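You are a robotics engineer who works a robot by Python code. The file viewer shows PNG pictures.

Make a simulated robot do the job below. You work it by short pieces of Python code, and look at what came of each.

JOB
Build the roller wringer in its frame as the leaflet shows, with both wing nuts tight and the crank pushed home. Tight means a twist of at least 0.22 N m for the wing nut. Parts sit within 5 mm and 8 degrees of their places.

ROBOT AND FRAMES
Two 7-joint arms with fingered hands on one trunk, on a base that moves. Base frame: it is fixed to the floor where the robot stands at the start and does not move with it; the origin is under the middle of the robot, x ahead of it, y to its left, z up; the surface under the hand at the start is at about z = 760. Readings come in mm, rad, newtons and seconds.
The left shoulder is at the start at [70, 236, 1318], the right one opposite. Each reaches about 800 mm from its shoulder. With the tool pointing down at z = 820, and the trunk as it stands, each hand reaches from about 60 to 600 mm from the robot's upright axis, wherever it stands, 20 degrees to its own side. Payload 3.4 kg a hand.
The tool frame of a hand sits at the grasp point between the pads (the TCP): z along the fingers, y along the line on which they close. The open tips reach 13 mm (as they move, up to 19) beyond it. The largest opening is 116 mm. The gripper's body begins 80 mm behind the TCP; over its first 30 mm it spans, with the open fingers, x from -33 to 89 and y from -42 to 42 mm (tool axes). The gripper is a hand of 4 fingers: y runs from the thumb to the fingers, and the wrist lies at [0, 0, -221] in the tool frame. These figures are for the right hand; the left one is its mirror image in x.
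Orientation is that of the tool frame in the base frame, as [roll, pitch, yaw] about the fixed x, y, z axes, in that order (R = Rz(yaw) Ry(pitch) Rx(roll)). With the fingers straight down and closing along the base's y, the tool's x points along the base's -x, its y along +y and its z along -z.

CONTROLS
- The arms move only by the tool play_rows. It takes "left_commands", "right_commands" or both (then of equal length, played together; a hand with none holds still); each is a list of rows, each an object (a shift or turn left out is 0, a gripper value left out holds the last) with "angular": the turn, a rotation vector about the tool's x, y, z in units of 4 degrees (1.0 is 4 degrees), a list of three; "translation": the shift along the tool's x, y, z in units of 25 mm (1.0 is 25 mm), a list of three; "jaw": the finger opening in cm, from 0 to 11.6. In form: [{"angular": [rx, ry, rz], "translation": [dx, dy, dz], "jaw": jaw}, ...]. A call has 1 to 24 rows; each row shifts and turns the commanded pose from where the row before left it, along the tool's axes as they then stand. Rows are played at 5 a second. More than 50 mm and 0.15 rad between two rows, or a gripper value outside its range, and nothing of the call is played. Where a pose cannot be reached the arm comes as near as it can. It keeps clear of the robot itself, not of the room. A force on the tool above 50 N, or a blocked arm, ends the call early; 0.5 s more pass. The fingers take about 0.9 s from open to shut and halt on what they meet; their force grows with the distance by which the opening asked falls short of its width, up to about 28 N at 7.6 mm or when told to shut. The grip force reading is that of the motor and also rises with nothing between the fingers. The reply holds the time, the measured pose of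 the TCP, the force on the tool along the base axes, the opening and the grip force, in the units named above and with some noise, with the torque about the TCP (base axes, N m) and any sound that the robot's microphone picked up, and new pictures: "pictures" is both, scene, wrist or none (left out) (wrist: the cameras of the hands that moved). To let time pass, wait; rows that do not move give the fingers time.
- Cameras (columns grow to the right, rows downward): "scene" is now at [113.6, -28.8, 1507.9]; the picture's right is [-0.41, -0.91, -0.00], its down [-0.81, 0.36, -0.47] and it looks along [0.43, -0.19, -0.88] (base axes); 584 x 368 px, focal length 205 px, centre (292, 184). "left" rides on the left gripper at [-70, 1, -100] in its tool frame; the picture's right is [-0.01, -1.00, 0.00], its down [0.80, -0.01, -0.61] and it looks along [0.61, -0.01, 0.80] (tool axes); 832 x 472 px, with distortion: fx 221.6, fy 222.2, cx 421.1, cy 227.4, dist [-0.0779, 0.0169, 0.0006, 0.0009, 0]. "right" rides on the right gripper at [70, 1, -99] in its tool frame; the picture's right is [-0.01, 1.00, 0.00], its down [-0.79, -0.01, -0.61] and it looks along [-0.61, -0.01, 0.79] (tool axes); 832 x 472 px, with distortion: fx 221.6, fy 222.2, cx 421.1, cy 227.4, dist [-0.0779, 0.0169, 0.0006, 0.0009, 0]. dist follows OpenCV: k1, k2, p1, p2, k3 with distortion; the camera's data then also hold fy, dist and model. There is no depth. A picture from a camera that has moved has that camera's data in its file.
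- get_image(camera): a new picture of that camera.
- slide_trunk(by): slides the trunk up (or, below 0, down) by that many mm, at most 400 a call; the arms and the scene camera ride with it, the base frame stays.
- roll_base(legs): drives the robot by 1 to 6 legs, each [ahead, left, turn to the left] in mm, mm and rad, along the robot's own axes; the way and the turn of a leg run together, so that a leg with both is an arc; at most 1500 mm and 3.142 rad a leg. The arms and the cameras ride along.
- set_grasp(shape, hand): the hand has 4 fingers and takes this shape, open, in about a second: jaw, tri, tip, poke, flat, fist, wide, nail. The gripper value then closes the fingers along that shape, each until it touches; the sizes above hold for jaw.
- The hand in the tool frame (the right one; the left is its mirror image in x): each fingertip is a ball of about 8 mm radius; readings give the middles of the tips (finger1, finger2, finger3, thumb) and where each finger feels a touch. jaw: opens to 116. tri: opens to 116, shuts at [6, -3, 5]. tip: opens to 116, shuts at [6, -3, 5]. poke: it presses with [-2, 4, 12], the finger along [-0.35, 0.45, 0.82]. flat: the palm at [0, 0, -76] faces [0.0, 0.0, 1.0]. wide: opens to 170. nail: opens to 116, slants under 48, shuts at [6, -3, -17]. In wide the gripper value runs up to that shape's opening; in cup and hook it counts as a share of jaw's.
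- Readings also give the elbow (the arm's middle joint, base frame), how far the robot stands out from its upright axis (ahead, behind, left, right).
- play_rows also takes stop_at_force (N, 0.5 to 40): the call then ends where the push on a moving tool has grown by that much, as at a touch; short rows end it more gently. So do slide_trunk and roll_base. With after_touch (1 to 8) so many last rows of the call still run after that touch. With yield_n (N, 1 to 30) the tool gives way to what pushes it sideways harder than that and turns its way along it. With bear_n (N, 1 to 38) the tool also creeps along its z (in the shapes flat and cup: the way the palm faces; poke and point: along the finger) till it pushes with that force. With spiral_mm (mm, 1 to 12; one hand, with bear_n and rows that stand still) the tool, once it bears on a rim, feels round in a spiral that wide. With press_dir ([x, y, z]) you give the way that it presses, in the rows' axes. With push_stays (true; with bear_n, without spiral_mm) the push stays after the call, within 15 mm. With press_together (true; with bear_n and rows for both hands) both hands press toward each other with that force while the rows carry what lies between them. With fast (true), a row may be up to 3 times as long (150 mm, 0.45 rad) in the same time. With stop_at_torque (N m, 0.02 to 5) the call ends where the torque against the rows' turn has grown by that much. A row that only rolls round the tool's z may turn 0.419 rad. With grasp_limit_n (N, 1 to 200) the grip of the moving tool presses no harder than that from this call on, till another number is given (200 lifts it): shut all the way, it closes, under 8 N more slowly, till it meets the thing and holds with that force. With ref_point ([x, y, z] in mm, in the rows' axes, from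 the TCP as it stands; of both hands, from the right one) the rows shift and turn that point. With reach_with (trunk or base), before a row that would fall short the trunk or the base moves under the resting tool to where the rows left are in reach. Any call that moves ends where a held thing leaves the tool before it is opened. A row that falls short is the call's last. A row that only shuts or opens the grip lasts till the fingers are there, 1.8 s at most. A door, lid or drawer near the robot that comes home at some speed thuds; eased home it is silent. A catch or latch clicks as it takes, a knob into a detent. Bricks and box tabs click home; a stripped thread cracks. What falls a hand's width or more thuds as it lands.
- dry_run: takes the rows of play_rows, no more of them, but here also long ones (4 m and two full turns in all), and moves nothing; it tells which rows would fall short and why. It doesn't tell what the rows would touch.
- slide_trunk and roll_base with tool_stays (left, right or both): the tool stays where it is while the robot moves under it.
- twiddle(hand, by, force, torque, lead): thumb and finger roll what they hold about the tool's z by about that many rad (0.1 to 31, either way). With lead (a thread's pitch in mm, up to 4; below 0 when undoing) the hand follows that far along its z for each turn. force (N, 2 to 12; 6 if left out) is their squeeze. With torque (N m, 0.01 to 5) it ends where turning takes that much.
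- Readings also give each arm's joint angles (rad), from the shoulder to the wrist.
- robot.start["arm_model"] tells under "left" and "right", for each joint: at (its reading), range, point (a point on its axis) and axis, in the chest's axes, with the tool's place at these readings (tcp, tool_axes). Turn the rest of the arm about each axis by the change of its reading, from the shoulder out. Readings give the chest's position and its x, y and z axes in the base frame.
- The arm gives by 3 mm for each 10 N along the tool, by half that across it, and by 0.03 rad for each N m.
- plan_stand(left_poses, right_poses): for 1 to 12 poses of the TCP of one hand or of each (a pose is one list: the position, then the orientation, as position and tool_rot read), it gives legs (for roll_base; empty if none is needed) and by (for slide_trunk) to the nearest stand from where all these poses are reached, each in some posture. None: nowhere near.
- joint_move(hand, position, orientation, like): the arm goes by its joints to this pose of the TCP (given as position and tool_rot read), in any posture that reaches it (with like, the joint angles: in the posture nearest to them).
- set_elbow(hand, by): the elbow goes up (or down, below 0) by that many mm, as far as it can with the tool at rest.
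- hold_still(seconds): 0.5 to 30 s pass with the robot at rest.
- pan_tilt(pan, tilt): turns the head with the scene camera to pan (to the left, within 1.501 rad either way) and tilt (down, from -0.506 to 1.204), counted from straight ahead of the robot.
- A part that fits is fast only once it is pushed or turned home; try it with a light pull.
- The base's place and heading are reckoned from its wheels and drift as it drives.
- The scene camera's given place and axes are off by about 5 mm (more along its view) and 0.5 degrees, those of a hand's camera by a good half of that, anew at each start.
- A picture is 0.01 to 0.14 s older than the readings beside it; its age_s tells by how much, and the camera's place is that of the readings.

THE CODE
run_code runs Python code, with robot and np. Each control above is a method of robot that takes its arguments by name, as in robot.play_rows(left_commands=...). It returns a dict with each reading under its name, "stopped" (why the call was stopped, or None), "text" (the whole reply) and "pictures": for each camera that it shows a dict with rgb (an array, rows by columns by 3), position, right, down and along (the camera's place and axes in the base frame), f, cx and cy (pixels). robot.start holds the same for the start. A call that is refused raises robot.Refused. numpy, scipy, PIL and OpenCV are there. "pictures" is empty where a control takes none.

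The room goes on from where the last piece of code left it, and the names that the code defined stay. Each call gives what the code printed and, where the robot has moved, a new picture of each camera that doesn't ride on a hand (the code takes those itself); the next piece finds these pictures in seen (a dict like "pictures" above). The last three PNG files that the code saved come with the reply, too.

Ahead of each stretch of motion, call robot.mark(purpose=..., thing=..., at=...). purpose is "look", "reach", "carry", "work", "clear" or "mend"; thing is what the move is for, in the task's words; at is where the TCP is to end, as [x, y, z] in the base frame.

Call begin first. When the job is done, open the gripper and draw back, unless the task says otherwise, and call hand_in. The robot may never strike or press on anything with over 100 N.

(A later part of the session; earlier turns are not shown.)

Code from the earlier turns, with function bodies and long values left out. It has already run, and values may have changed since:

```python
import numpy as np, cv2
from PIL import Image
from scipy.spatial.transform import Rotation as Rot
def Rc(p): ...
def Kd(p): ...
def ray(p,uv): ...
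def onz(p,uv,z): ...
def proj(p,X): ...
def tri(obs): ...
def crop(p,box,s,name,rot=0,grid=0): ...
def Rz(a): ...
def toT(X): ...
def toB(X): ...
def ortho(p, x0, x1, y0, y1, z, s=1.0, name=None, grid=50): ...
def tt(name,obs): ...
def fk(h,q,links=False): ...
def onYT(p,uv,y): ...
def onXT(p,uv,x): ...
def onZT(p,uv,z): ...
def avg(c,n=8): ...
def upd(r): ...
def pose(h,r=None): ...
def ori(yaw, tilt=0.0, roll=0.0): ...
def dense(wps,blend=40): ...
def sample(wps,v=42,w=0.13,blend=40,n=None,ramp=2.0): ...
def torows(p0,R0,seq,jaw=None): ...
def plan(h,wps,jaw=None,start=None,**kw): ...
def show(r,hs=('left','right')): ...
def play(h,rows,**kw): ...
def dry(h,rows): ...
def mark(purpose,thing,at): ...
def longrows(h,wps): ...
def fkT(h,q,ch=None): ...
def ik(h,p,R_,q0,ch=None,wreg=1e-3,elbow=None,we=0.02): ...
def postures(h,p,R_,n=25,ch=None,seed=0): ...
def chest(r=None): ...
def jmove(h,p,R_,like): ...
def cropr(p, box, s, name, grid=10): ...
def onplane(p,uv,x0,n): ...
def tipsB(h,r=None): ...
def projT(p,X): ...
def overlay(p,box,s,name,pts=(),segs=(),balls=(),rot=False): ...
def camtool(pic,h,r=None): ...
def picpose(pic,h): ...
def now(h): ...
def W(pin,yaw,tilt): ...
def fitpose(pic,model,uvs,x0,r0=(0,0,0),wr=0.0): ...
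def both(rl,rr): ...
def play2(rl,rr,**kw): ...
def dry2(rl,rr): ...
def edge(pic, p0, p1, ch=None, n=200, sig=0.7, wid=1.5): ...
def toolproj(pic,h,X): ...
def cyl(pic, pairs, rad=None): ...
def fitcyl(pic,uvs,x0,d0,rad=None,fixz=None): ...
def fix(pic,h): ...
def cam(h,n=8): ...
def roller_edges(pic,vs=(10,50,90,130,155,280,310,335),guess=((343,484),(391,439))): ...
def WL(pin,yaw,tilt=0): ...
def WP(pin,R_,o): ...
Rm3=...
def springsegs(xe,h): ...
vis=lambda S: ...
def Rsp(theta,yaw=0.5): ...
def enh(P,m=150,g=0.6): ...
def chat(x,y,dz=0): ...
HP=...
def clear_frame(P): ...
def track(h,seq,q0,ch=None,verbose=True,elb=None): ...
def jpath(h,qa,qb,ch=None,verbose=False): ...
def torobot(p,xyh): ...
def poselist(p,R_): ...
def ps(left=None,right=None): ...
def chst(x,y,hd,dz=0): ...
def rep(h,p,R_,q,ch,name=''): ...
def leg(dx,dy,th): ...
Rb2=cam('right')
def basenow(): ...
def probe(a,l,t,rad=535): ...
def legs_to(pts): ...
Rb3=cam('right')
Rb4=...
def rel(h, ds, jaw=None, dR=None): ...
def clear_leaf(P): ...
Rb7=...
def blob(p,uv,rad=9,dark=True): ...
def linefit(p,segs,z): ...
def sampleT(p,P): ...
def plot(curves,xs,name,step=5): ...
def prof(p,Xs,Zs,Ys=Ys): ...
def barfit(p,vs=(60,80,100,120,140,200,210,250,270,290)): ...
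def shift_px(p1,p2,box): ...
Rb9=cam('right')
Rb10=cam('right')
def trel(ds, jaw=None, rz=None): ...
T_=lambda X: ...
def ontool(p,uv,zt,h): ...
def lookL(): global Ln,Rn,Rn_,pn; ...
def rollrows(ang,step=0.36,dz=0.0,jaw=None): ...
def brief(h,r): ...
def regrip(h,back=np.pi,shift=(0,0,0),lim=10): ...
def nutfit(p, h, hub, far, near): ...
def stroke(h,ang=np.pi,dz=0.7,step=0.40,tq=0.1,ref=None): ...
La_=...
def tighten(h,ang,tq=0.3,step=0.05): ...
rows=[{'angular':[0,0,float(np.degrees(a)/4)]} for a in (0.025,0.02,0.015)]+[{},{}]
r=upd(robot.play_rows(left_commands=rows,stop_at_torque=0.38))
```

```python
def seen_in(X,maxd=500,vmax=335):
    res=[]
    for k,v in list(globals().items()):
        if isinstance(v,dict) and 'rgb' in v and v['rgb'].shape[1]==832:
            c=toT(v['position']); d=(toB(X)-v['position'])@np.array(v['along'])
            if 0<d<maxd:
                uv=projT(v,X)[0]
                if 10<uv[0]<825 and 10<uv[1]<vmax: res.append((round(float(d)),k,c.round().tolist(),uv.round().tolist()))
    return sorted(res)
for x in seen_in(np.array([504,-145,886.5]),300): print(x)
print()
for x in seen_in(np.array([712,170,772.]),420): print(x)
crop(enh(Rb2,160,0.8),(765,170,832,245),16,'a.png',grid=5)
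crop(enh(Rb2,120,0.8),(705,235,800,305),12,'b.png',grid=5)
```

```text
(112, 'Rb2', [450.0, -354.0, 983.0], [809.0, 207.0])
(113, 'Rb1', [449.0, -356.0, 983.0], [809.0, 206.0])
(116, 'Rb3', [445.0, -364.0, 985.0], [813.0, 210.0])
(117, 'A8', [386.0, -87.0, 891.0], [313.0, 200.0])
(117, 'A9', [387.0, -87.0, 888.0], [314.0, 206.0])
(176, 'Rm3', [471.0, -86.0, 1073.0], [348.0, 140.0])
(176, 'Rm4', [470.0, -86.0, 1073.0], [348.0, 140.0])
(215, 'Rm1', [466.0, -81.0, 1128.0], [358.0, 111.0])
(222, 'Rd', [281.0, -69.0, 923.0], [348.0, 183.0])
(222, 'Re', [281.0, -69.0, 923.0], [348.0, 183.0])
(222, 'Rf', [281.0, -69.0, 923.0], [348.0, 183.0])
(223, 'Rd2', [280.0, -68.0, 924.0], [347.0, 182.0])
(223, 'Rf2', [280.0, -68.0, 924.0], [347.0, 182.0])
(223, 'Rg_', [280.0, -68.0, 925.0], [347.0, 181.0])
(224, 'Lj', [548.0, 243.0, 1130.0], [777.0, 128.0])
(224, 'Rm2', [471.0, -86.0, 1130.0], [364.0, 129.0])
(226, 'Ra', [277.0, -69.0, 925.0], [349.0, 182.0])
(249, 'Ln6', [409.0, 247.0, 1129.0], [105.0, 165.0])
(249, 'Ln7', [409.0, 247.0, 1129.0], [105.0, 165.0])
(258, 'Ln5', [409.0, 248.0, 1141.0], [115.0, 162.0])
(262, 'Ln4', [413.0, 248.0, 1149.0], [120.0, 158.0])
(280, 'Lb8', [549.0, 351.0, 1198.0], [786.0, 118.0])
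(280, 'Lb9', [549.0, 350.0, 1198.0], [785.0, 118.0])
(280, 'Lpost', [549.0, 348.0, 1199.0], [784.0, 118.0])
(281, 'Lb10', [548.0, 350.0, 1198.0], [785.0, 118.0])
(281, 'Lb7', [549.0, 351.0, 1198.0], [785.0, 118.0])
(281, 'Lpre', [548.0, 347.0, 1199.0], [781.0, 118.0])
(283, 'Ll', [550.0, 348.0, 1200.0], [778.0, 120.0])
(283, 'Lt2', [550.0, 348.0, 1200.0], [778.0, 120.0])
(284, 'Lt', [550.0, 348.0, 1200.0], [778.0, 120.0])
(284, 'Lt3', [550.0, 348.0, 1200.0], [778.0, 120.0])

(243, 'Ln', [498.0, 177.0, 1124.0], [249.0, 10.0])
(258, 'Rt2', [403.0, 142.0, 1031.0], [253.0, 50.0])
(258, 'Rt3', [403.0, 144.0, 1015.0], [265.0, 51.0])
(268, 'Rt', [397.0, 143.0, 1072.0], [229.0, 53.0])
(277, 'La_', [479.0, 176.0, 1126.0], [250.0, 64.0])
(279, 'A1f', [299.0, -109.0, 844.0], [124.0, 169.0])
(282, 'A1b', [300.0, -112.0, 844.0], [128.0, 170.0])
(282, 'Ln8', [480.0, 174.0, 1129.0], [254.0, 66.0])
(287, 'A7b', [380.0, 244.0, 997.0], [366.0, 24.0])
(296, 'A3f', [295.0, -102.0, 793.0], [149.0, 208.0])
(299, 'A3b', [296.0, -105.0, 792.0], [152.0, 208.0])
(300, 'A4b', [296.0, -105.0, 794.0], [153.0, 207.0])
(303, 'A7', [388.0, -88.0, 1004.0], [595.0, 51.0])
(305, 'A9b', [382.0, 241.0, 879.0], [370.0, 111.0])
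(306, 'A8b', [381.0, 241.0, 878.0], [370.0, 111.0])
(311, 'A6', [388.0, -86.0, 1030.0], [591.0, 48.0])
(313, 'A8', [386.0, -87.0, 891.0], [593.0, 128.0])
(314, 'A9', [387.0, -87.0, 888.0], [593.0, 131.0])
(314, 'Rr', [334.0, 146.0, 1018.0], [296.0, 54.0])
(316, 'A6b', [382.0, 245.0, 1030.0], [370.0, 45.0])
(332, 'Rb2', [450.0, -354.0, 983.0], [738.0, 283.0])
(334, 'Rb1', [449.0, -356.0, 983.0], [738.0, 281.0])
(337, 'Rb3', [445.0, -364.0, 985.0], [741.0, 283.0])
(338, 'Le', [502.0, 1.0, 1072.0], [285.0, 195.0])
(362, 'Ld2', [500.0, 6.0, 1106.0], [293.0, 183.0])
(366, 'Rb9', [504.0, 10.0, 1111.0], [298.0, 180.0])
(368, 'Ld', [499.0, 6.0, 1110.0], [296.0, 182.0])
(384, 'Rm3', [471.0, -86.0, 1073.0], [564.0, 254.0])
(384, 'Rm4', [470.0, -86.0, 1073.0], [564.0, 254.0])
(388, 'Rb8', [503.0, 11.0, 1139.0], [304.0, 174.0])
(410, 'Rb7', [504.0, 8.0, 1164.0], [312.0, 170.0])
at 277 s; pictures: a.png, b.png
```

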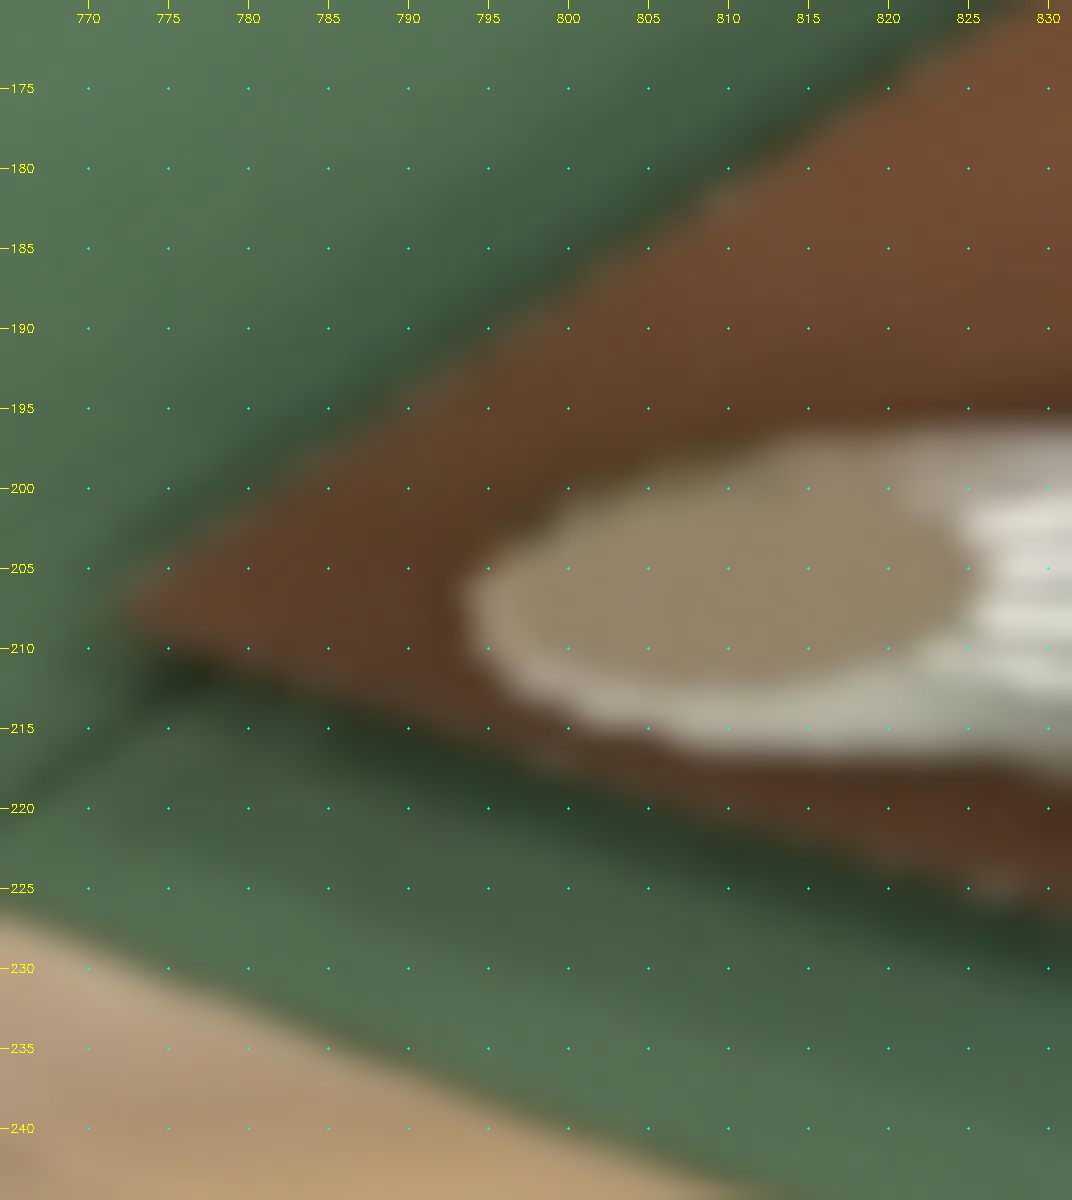

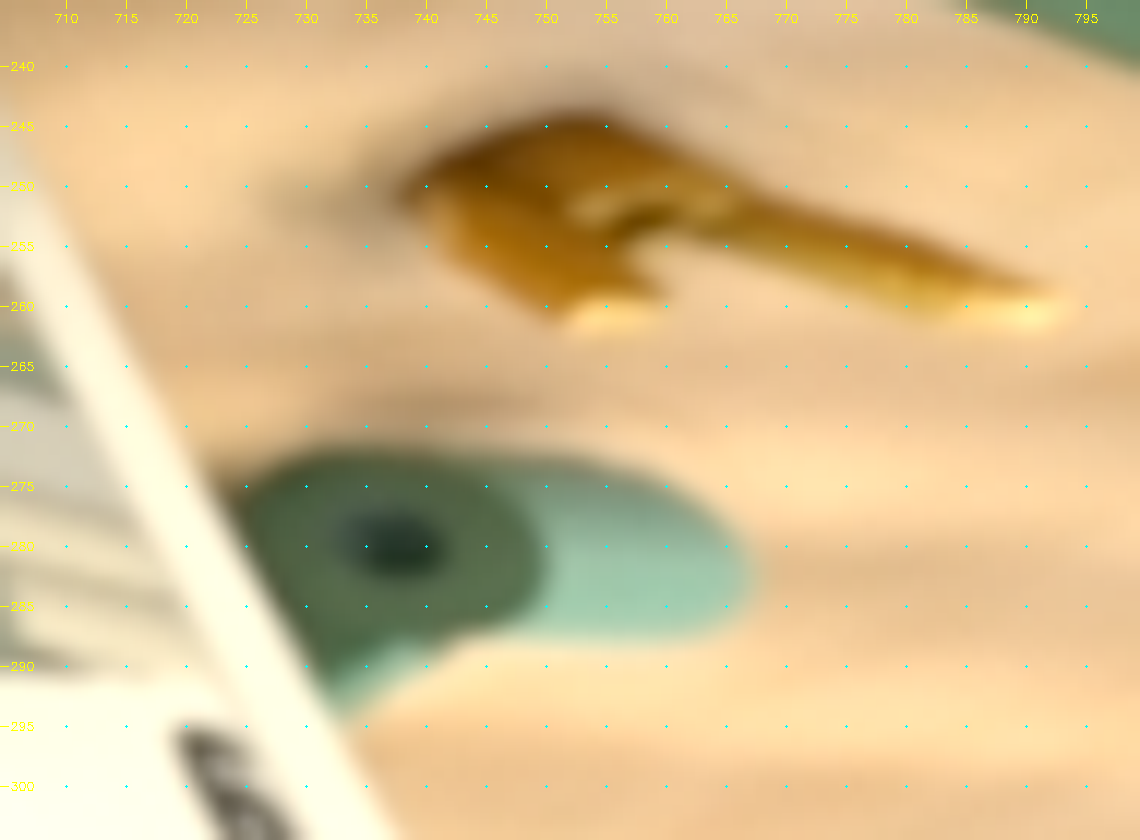

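```python
def planeview(p,origin,e1,e2,w,h,s,name,m=200,g=0.8,grid=5):
    a=np.arange(-w/2,w/2,1/s); b=np.arange(h/2,-h/2,-1/s)
    P=np.array(origin,float)+a[None,:,None]*np.array(e1,float)+b[:,None,None]*np.array(e2,float)
    uv=projT(p,P.reshape(-1,3)).reshape(len(b),len(a),2).astype(np.float32)
    im=cv2.remap(enh(p,m,g)['rgb'],uv[...,0],uv[...,1],cv2.INTER_CUBIC)
    for x in np.arange(-(w//2//grid)*grid,w/2,grid):
        for y in np.arange(-(h//2//grid)*grid,h/2,grid):
            cv2.circle(im,(int((x+w/2)*s),int((h/2-y)*s)),2 if (x or y) else 5,(255,0,0) if (x==0 or y==0) else (0,255,255),-1)
    if name: Image.fromarray(im).save(name)
    return im
a=planeview(Rb2,(504,-148,886.5),(1,0,0),(0,0,1),40,40,14,None)
b=planeview(Rb2,(712,158,772),(1,0,0),(0,0,1),50,50,11.2,None,m=120)
Image.fromarray(np.hstack([a,b[:560,:560]])).save('a.png')
planeview(Rm3,(503.5,-125,886.5),(0,-1,0),(1,0,0),70,40,18,'b.png')
im1=planeview(Rb9,(765,135,773),(0,-1,0),(1,0,0),140,150,5,None,m=160,grid=10)
im2=planeview(La_,(765,135,773),(0,-1,0),(1,0,0),140,150,5,None,m=160,grid=10)
Image.fromarray(np.hstack([im1,im2])).save('c.png')
```

```text
at 277 s; pictures: a.png, b.png, c.png
```

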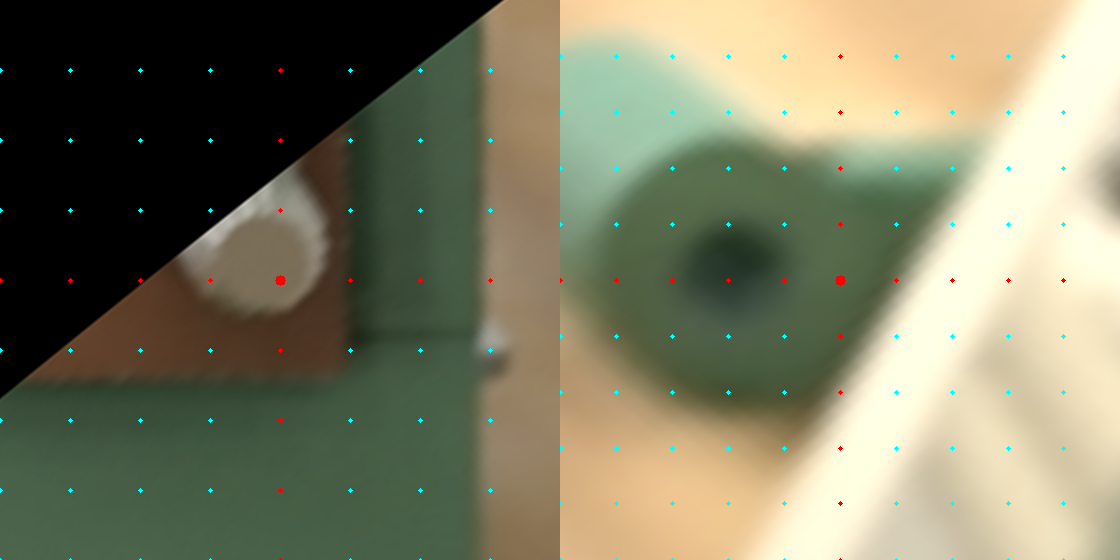

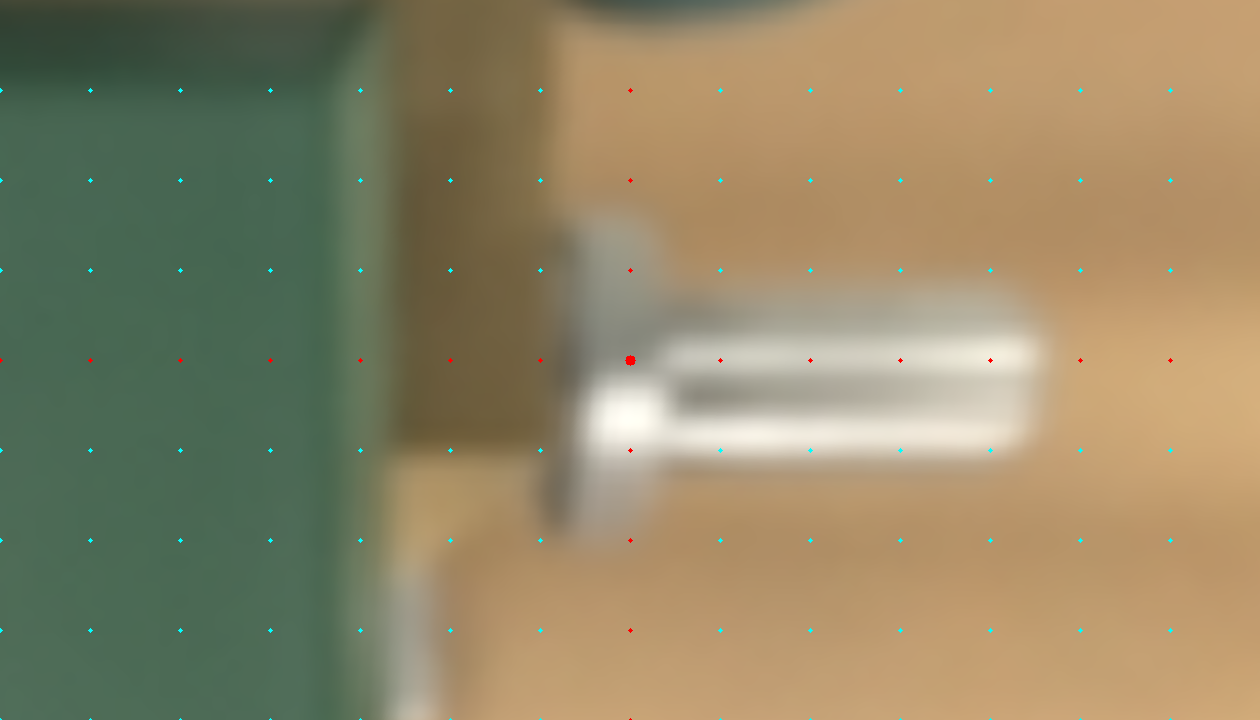

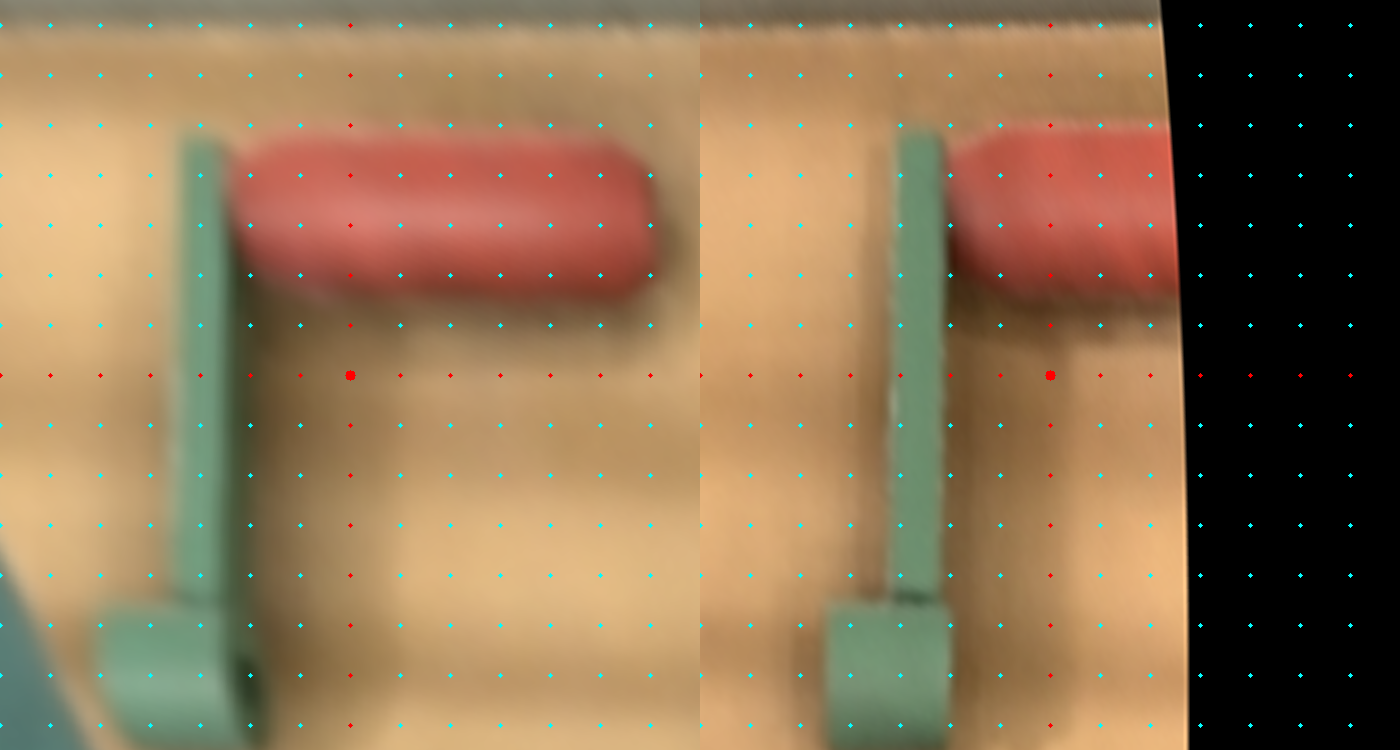

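```python
print('wall foot',onZT(Rb3,(200,176),0).round(),onZT(Rb4,(260,165),0).round())
print('table back',onZT(Rb3,(370,320),760).round(),onZT(Rb4,(420,338),760).round())
for z in (783.5,):
    a_,b_=onZT(Rb9,(324,145.5),z),onZT(Rb9,(332,173.5),z); print('nut2 tips',a_.round(1),b_.round(1),((a_+b_)/2).round(1),np.degrees(np.arctan2(*(b_-a_)[1::-1])).round(1))
print('nut2 hub',onZT(Rb9,(330.7,157),770).round(1))
print('R stud',onZT(Rb10,(390,33.3),1017.7).round(1))
ch=chst(105,-150,-32)
q=np.array(r['left_joint angles'])
q=rep('left',(585,165,1090),ori(40),q+np.array([0,0,0,0,0,0,2]),None,'pre')
q=rep('left',(585,165,1090),ori(40),q,chst(90,-135,-6),'half')
q=rep('left',(585,165,1090),ori(40),q,ch,'stay')
q=rep('left',(652,135,900),ori(100),q,ch,'n2 hover')
q=rep('left',(652,135,781),ori(100),q,ch,'n2')
q=rep('left',(620,100,1070),ori(130),q,ch,'up')
q=rep('left',(528,-85,1075),ori(160),q,ch,'R hover')
q=rep('left',(528,-85,1028),ori(160),q,ch,'R stud')
ch2=chst(105,-150,-32,-100)
Rc=Rot.from_euler('y',-np.radians(8)).as_matrix()@ori(90)
q=rep('left',(700,100,1060),Rc,q,ch2,'to crank')
q=rep('left',(796,120,777),Rc,q,ch2,'crank')
pts=fkT('left',q,ch2)[2]; print(pts.round())
q=rep('left',(650,0,1080),Rc,q,ch2,'carry')
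q=rep('left',(594,-230,1000),Rc,q,ch2,'carry')
q=rep('left',(594,-193,890),Rc,q,ch2,'place')
pts=fkT('left',q,ch2)[2]; print(pts.round())
crop(enh(Rb7,160,0.8),(100,60,380,260),5,'a.png',grid=20)
```

```text
wall foot [  895. -1485.     0.] [  885. -1207.     0.]
table back [ 845. -456.  760.] [ 853. -484.  760.]
nut2 tips [647.3 109.1 783.5] [645.6 153.8 783.5] [646.5 131.5 783.5] 92.2
nut2 hub [647.  131.7 770. ]
R stud [ 525.5  -86.7 1017.7]
pre [ 1.36  0.29 -1.39  1.09 -1.81  1.58 -0.44] err 0.0 elbow [ 298.  268. 1315.] margin 0.43
half [ 1.25  1.21 -1.36  1.77 -1.7   1.51 -0.22] err 0.0 elbow [ 328.  327. 1335.] margin 0.5
stay [ 1.27  2.14 -1.58  2.11 -1.57  1.26 -0.34] err 0.0 elbow [ 321.  287. 1403.] margin 0.4
n2 hover [ 1.01  1.52 -1.81  1.54 -1.59  0.77  0.77] err 0.0 elbow [ 461.  230. 1340.] margin 0.76
n2 [ 0.71  1.14 -1.77  1.05 -1.34  0.55  0.56] err 0.0 elbow [ 489.  170. 1258.] margin 0.8
up [ 0.91  1.9  -1.3   2.05 -1.56  1.16  1.44] err 0.0 elbow [ 395.  267. 1412.] margin 0.46
R hover [ 0.98  1.44 -1.25  2.38 -1.81  1.45  2.73] err 0.0 elbow [ 480.  213. 1341.] margin 0.13
R stud [ 0.9   1.39 -1.33  2.32 -1.94  1.35  2.73] err 0.0 elbow [ 484.  207. 1326.] margin 0.19
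to crank [ 1.13  1.8  -1.16  1.87 -1.57  1.41  0.66] err 0.0 elbow [ 411.  262. 1293.] margin 0.6
crank [ 0.76  1.05 -1.27  0.76 -1.57  0.87  0.22] err 0.0 elbow [ 507.  143. 1157.] margin 0.73
[[ 255.  -41. 1268.]
 [ 290.   16. 1268.]
 [ 352.   61. 1238.]
 [ 507.  143. 1157.]
 [ 594.  155. 1106.]
 [ 765.  120.  996.]
 [ 773.  120.  942.]]
carry [ 1.03  1.67 -0.95  2.13 -1.61  1.54  1.03] err 0.0 elbow [ 440.  246. 1284.] margin 0.38
carry [ 1.11  0.83 -1.2   1.96 -1.98  1.71  1.59] err 0.0 elbow [ 547.   73. 1187.] margin 0.3
place [ 0.92  0.92 -1.32  1.92 -2.17  1.44  1.55] err 0.0 elbow [ 527.  105. 1160.] margin 0.57
[[ 255.  -41. 1268.]
 [ 290.   16. 1268.]
 [ 358.   51. 1238.]
 [ 527.  105. 1160.]
 [ 556.   12. 1135.]
 [ 563. -193. 1109.]
 [ 571. -193. 1055.]]
at 277 s; pictures: a.png
```

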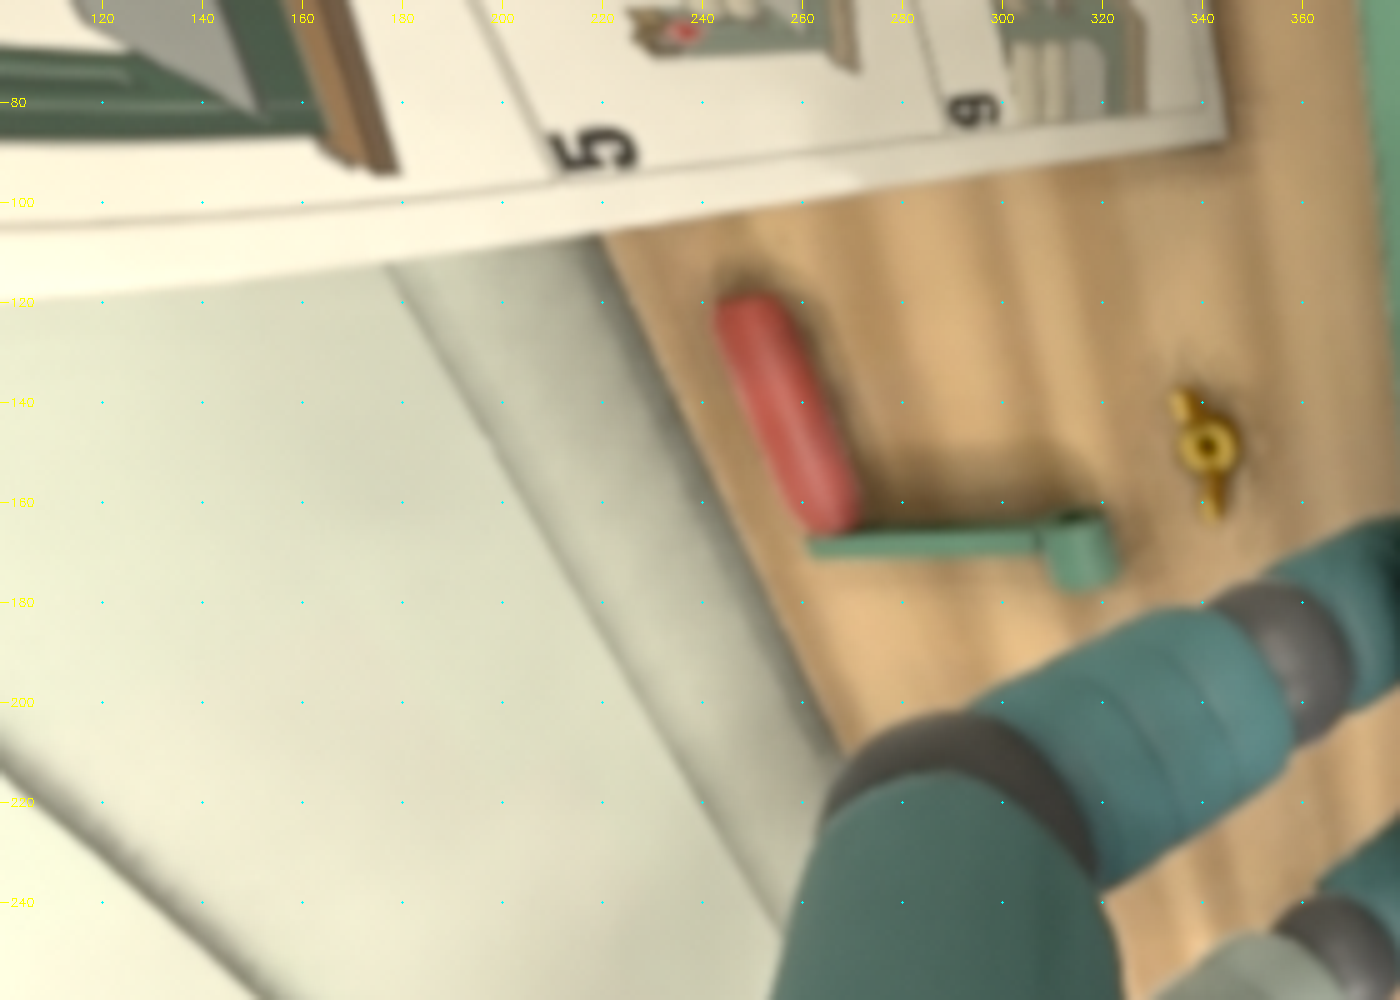

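```python
pl,Rl=pose('left')
seq=[(pl,Rl)]+sample([(pl,Rl),(pl+np.array([0,0,60.]),ori(-70)),(np.array([585,175,1090.]),ori(10))],blend=30,w=0.14)
rows=torows(pl,Rl,seq,[3.0]+[2.6]*(len(seq)-1))
rr=dry('left',rows)
print([round(np.linalg.norm((p+R_@np.array([-80,0,-100]))[:2]-np.array([505,0]))) for p,R_ in seq])
if 'every row' in rr['text']:
    mark('clear','wing nut',[585,175,1090])
    r=play('left',rows)
    Rn_=cam('right',12); crop(enh(Rn_,180,0.8),(395,280,480,340),14,'b.png',grid=5)
    Ln=cam('left'); crop(Ln,(0,0,832,472),2,'a.png')
```

```text
15 rows: every row is in reach
left fingertips at the last pose, as now bent (base frame): [[626.0, -74.0, 1085.0], [588.0, -67.0, 1085.0], [585.0, -80.0, 1084.0], [622.0, -86.0, 1086.0]]
[166, 166, 166, 164, 168, 173, 180, 188, 198, 208, 219, 229, 238, 245, 247]
t 280.9 stopped: None
left pos [ 584.8  175.7 1089.3] z [ 0.001 -0.002 -1.   ] y [-0.167  0.986 -0.003] F [-0.4 -0.5 -0.3] M [ 0.02 -0.02  0.  ] open 25.7 grip 0.1
  tips [[-18.9, 20.6, 4.9], [18.0, 21.4, 5.0], [18.9, -20.9, 5.4], [-19.4, -20.7, 4.4]] q [1.312, 0.312, -1.307, 1.107, -1.871, 1.616, -0.991] elbow [ 292.  269. 1308.]
  | left joints allow a turn about the tool's z of: [1.92, -4.363]
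  | trunk travel left (down, up): [-875.0, 65.0]
  | stops so far: 3
Traceback (most recent call last):
  File "code160", line 9, in <module>
    Rn_=cam('right',12); crop(enh(Rn_,180,0.8),(395,280,480,340),14,'b.png',grid=5)
  File "code45", line 5, in cam
    def cam(h,n=8): return fix(avg(h,n),h)
                           ~~~^^^^^^^^^^^^
  File "code45", line 4, in fix
    q=dict(pic); p,R_=picpose(pic,h); q['position']=np.array(pic['position'])+toB(R_@CORR[h]); q['raw']=pic; return q
                      ~~~~~~~^^^^^^^
  File "code25", line 6, in picpose
    t,Rm=MNT[h]; R_=RT.T@Rc(pic)@Rm.T; return toT(pic['position'])-R_@t,R_
                         ~~^^^^^
TypeError: 'numpy.ndarray' object is not callable
at 281 s; pictures: scene
```

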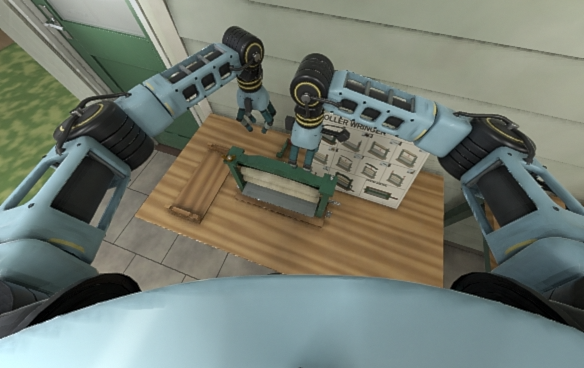

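```python
import linecache
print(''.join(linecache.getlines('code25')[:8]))
RCK=Rc
def Rc(p): return np.array([p['right'],p['down'],p['along']],float).T
Rn_=cam('right',12); crop(enh(Rn_,180,0.8),(395,280,480,340),14,'b.png',grid=5)
print(now('right')[0],now('left')[0])
Ln=cam('left'); crop(Ln,(0,0,832,472),2,'a.png')
```

```text
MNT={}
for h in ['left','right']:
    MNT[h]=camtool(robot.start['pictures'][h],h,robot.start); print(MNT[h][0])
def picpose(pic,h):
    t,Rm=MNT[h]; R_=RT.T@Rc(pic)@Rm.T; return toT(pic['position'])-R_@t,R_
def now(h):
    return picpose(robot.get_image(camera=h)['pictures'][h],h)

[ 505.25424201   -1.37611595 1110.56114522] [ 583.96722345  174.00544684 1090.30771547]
at 281 s; pictures: b.png, a.png
```

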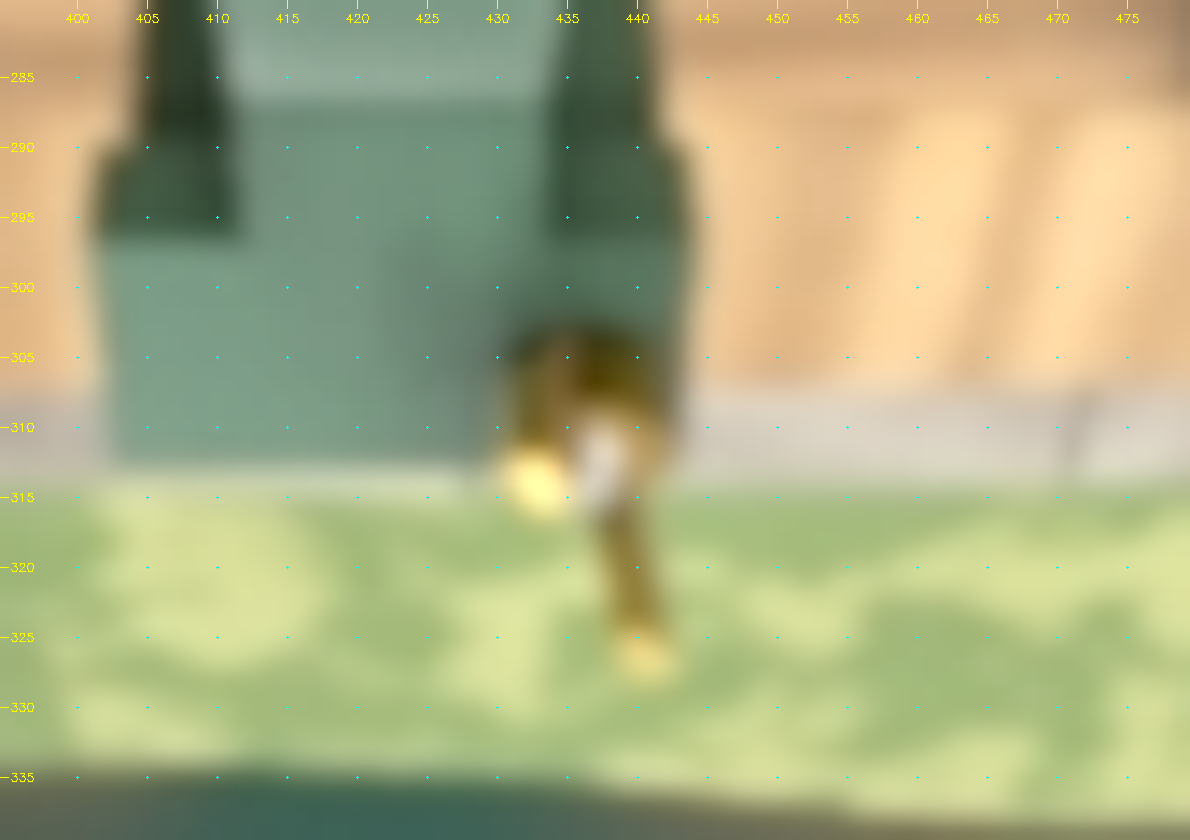

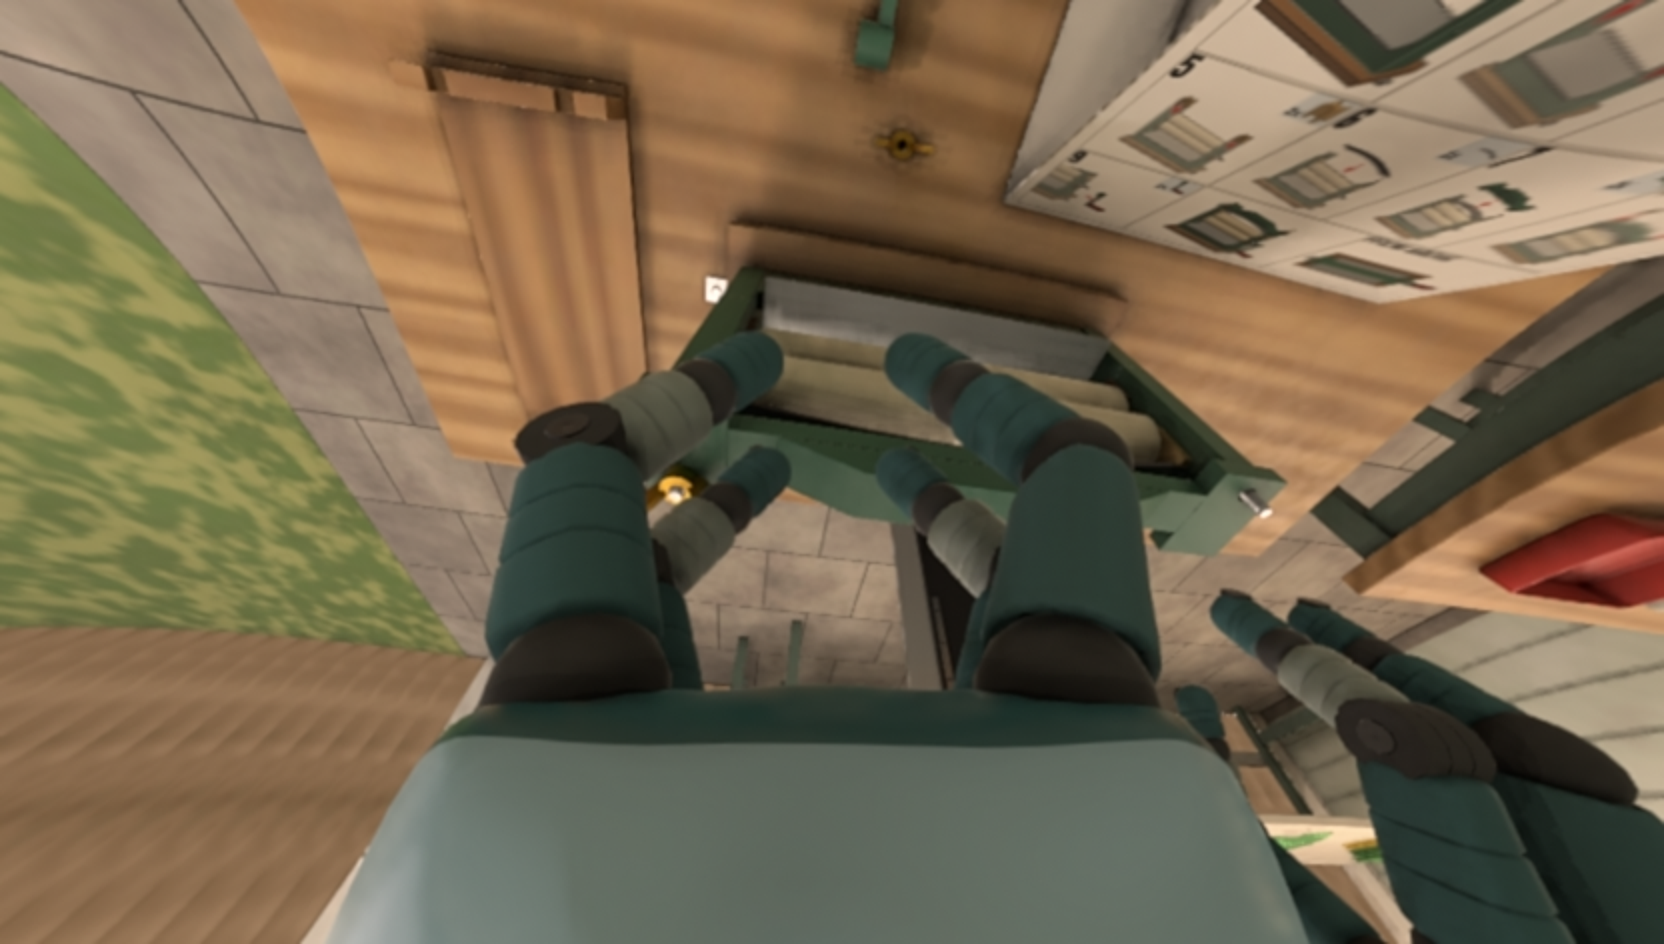

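```python
Lq0=Ln
lg=legs_to([(92,-128,-29)]); print(lg)
mark('reach','wing nut',[647,132,781])
r=upd(robot.roll_base(legs=lg,tool_stays='left')); show(r); print(basenow())
Lq1=cam('left'); crop(Lq1,(250,0,700,300),3,'a.png',grid=20)
print(now('left')[0])
```

```text
[[17.768332585591608, -10.1472637580108, -0.8472791743050004]]
t 288.3 stopped: None
left pos [ 579.   180.  1088.2] z [-0.002 -0.003 -1.   ] y [-0.175  0.985 -0.003] F [ 0.5 -1.2 -0.2] M [0.01 0.   0.  ] open 25.7 grip 0.2
  tips [[-18.9, 20.6, 4.9], [18.0, 21.4, 5.0], [18.9, -20.9, 5.4], [-19.4, -20.7, 4.4]] q [0.948, 2.019, -1.319, 2.075, -1.489, 1.166, -0.829] elbow [ 327.  309. 1430.]
right pos [ 467.8 -366.9 1109.9] z [-0.002 -0.008 -1.   ] y [-0.671  0.742 -0.005] F [-0.1  0.5  0.2] M [ 0.02  0.01 -0.03] open 53.2 grip 0.1
  tips [[19.3, 34.3, 4.3], [-18.9, 33.5, 4.2], [-18.6, -34.4, 4.7], [18.9, -33.5, 4.0]] q [1.234, 0.377, -1.306, 1.709, -1.871, 1.747, 1.606] elbow [ 229. -555. 1288.]
  | trunk travel left (down, up): [-875.0, 65.0]
  | stops so far: 3
(np.float64(91.11306159200483), np.float64(-128.4959532722005), np.float64(-28.52563825447033))
[ 580.52488224  180.94299986 1088.74353586]
at 288 s; pictures: scene, a.png
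```

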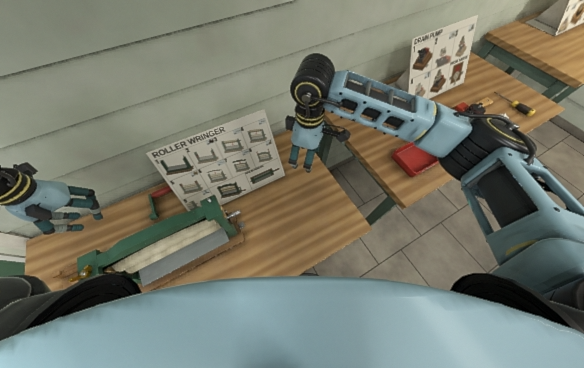

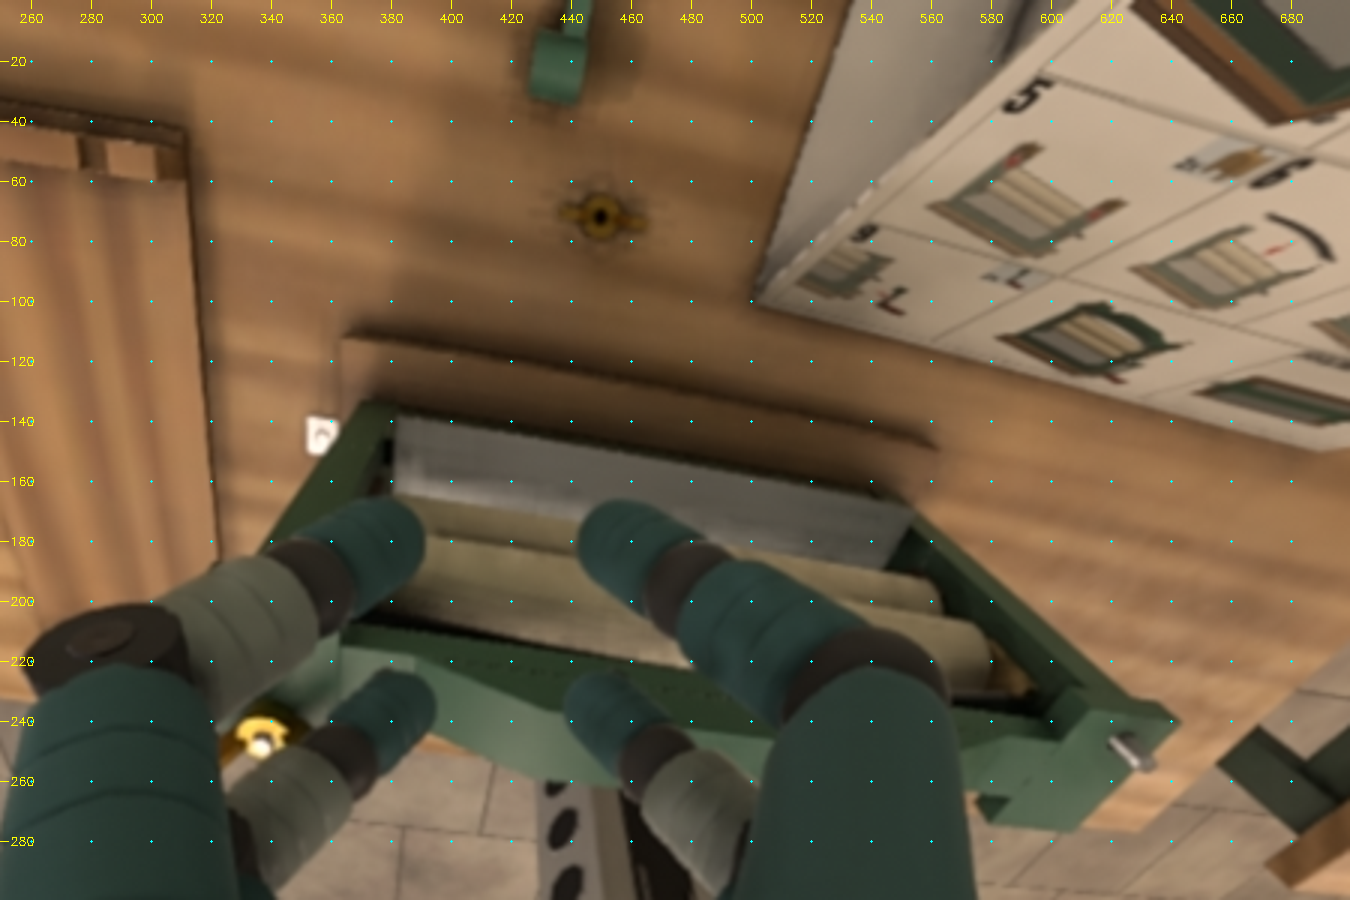

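```python
crop(enh(Lq1,130,0.8),(420,0,480,95),10,'a.png',grid=5)
crop(enh(Lq1,150,0.8),(590,220,655,285),14,'b.png',grid=5)
hb=blob(Lq1,(450,71.7),3); print(hb)
N2=onZT(Lq1,hb,768); print('nut2',N2.round(1))
a_,b_=onZT(Lq1,(435.5,70),783.5),onZT(Lq1,(465.5,74.3),783.5); print(a_.round(1),b_.round(1),np.degrees(np.arctan2(*(a_-b_)[1::-1])).round(1))
print('R stud',onZT(Lq1,(631.5,254),1017.7).round(1),'L stud',onZT(Lq1,(336.3,248.5),1017.7).round(1))
print('leaflet corner',onZT(Lq1,(501,101),760).round(1),'side',onZT(Lq1,(533,0),760).round(1))
```

```text
[449.61097312  71.86433445]
nut2 [648.4 143.  768. ]
[646.7 166.6 783.5] [650.1 119.9 783.5] 94.2
R stud [ 527.6  -77.6 1017.7] L stud [ 478.2  249.5 1017.7]
leaflet corner [624.4  43.4 760. ] side [758.6  47.3 760. ]
at 288 s; pictures: a.png, b.png
```

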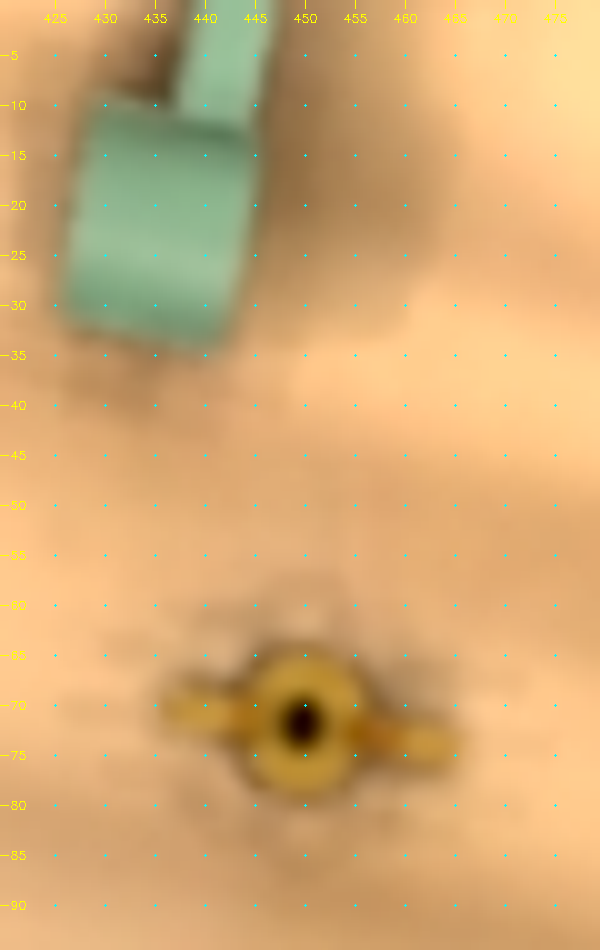

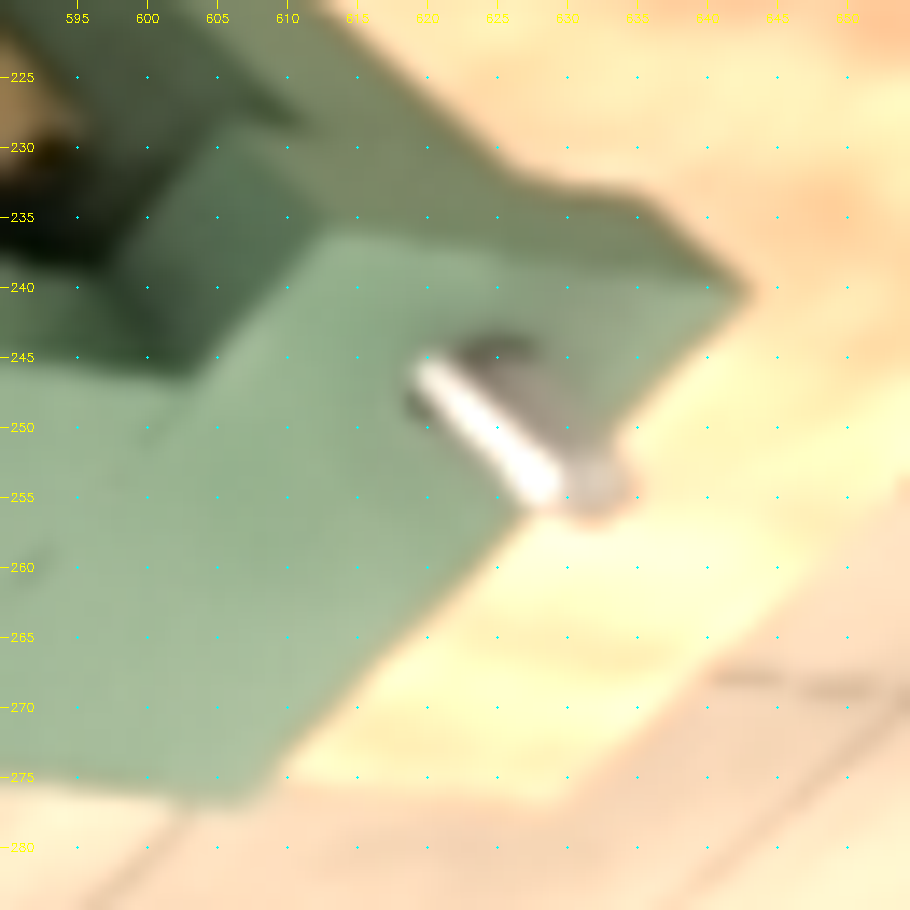

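```python
def clear_frame(P):
    Q=(P-np.array([502.9,86,0]))@Rz(np.radians(1.55))
    out=[]
    for lo,hi in [((-35,-190,760),(35,190,1003)),((-17,-110,760),(17,110,1025)),((-45,140,1000),(3,190,1027)),((-3,-190,1000),(45,-140,1027)),((-62,-160,760),(55,160,845)),((-72,-180,760),(72,180,785)),((-9,-226,877),(9,-180,896))]:
        d=np.maximum(np.maximum(np.array(lo)-Q,Q-np.array(hi)),0); out.append(np.linalg.norm(d,axis=1).min())
    return min(out)
def clear_leaf(P):
    A=np.array([625,760.]);B=np.array([775,1022.]); d=(B-A)/np.linalg.norm(B-A)
    xz=P[:,[0,2]]; t=np.clip((xz-A)@d,0,np.linalg.norm(B-A)); dist=np.linalg.norm(xz-(A+t[:,None]*d),axis=1)
    behind=((xz-A)@np.array([d[1],-d[0]])>0)&(xz[:,1]<1022); dist[behind]=0
    dy=np.maximum(np.maximum(-378-P[:,1],P[:,1]-48),0); return np.hypot(dist,dy).min()
HL=np.r_[HP*[-1,1,1],[[50*np.cos(t),50*np.sin(t),z] for t in np.arange(0,6.2,.785) for z in(-140,-221)]]
def clr(seq,extra=None):
    pts=HL if extra is None else np.r_[HL,extra]
    print([(round(clear_frame(p+pts@R_.T)),round(clear_leaf(p+pts@R_.T))) for p,R_ in seq])
pl,Rl=pose('left'); RN2=ori(94.2)
seq=sample([(pl,Rl),(np.array([645,150,1050.]),ori(55)),(np.array([648.4,143,900.]),RN2),(np.array([648.4,143,826.]),RN2)],blend=50,w=0.14)
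clr(seq); rows=torows(pl,Rl,seq,2.6)
rr=dry('left',rows+torows(*seq[-1],[(np.array([648.4,143,781.]),RN2)]))
if 'every row' in rr['text']:
    r=play('left',rows)
    Lm1=cam('left'); crop(enh(Lm1,130,0.8),(360,120,480,250),9,'a.png',grid=5); print(now('left'))
```

```text
[(57, 190), (56, 177), (58, 162), (62, 148), (64, 136), (64, 126), (63, 114), (53, 95), (40, 80), (41, 70), (44, 67), (45, 70), (46, 67), (31, 67), (27, 67)]
16 rows: every row is in reach
left fingertips at the last pose, as now bent (base frame): [[639.0, -108.0, 777.0], [627.0, -144.0, 777.0], [666.0, -158.0, 777.0], [679.0, -122.0, 777.0]]
t 292.5 stopped: None
left pos [651.4 145.3 827.6] z [ 0.004  0.    -1.   ] y [-0.997 -0.074 -0.004] F [-0.  -0.9  0.2] M [-0.02  0.04 -0.04] open 25.7 grip 0.1
  tips [[-18.9, 20.6, 4.9], [18.0, 21.4, 5.0], [18.9, -20.9, 5.4], [-19.4, -20.7, 4.4]] q [0.672, 1.203, -1.48, 1.227, -1.632, 0.754, 0.602] elbow [ 452.  226. 1271.]
  | left joints allow a turn about the tool's z of: [3.491, -2.269]
  | trunk travel left (down, up): [-875.0, 65.0]
  | stops so far: 3
(array([651.23299201, 145.39006646, 826.08539177]), array([[ 7.19266989e-02, -9.97412259e-01,  1.88371812e-03],
       [-9.97344062e-01, -7.20704944e-02, -9.07534391e-04],
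       [ 1.02699097e-03, -1.77102886e-03, -9.99900344e-01]]))
at 292 s; pictures: scene, a.png
```

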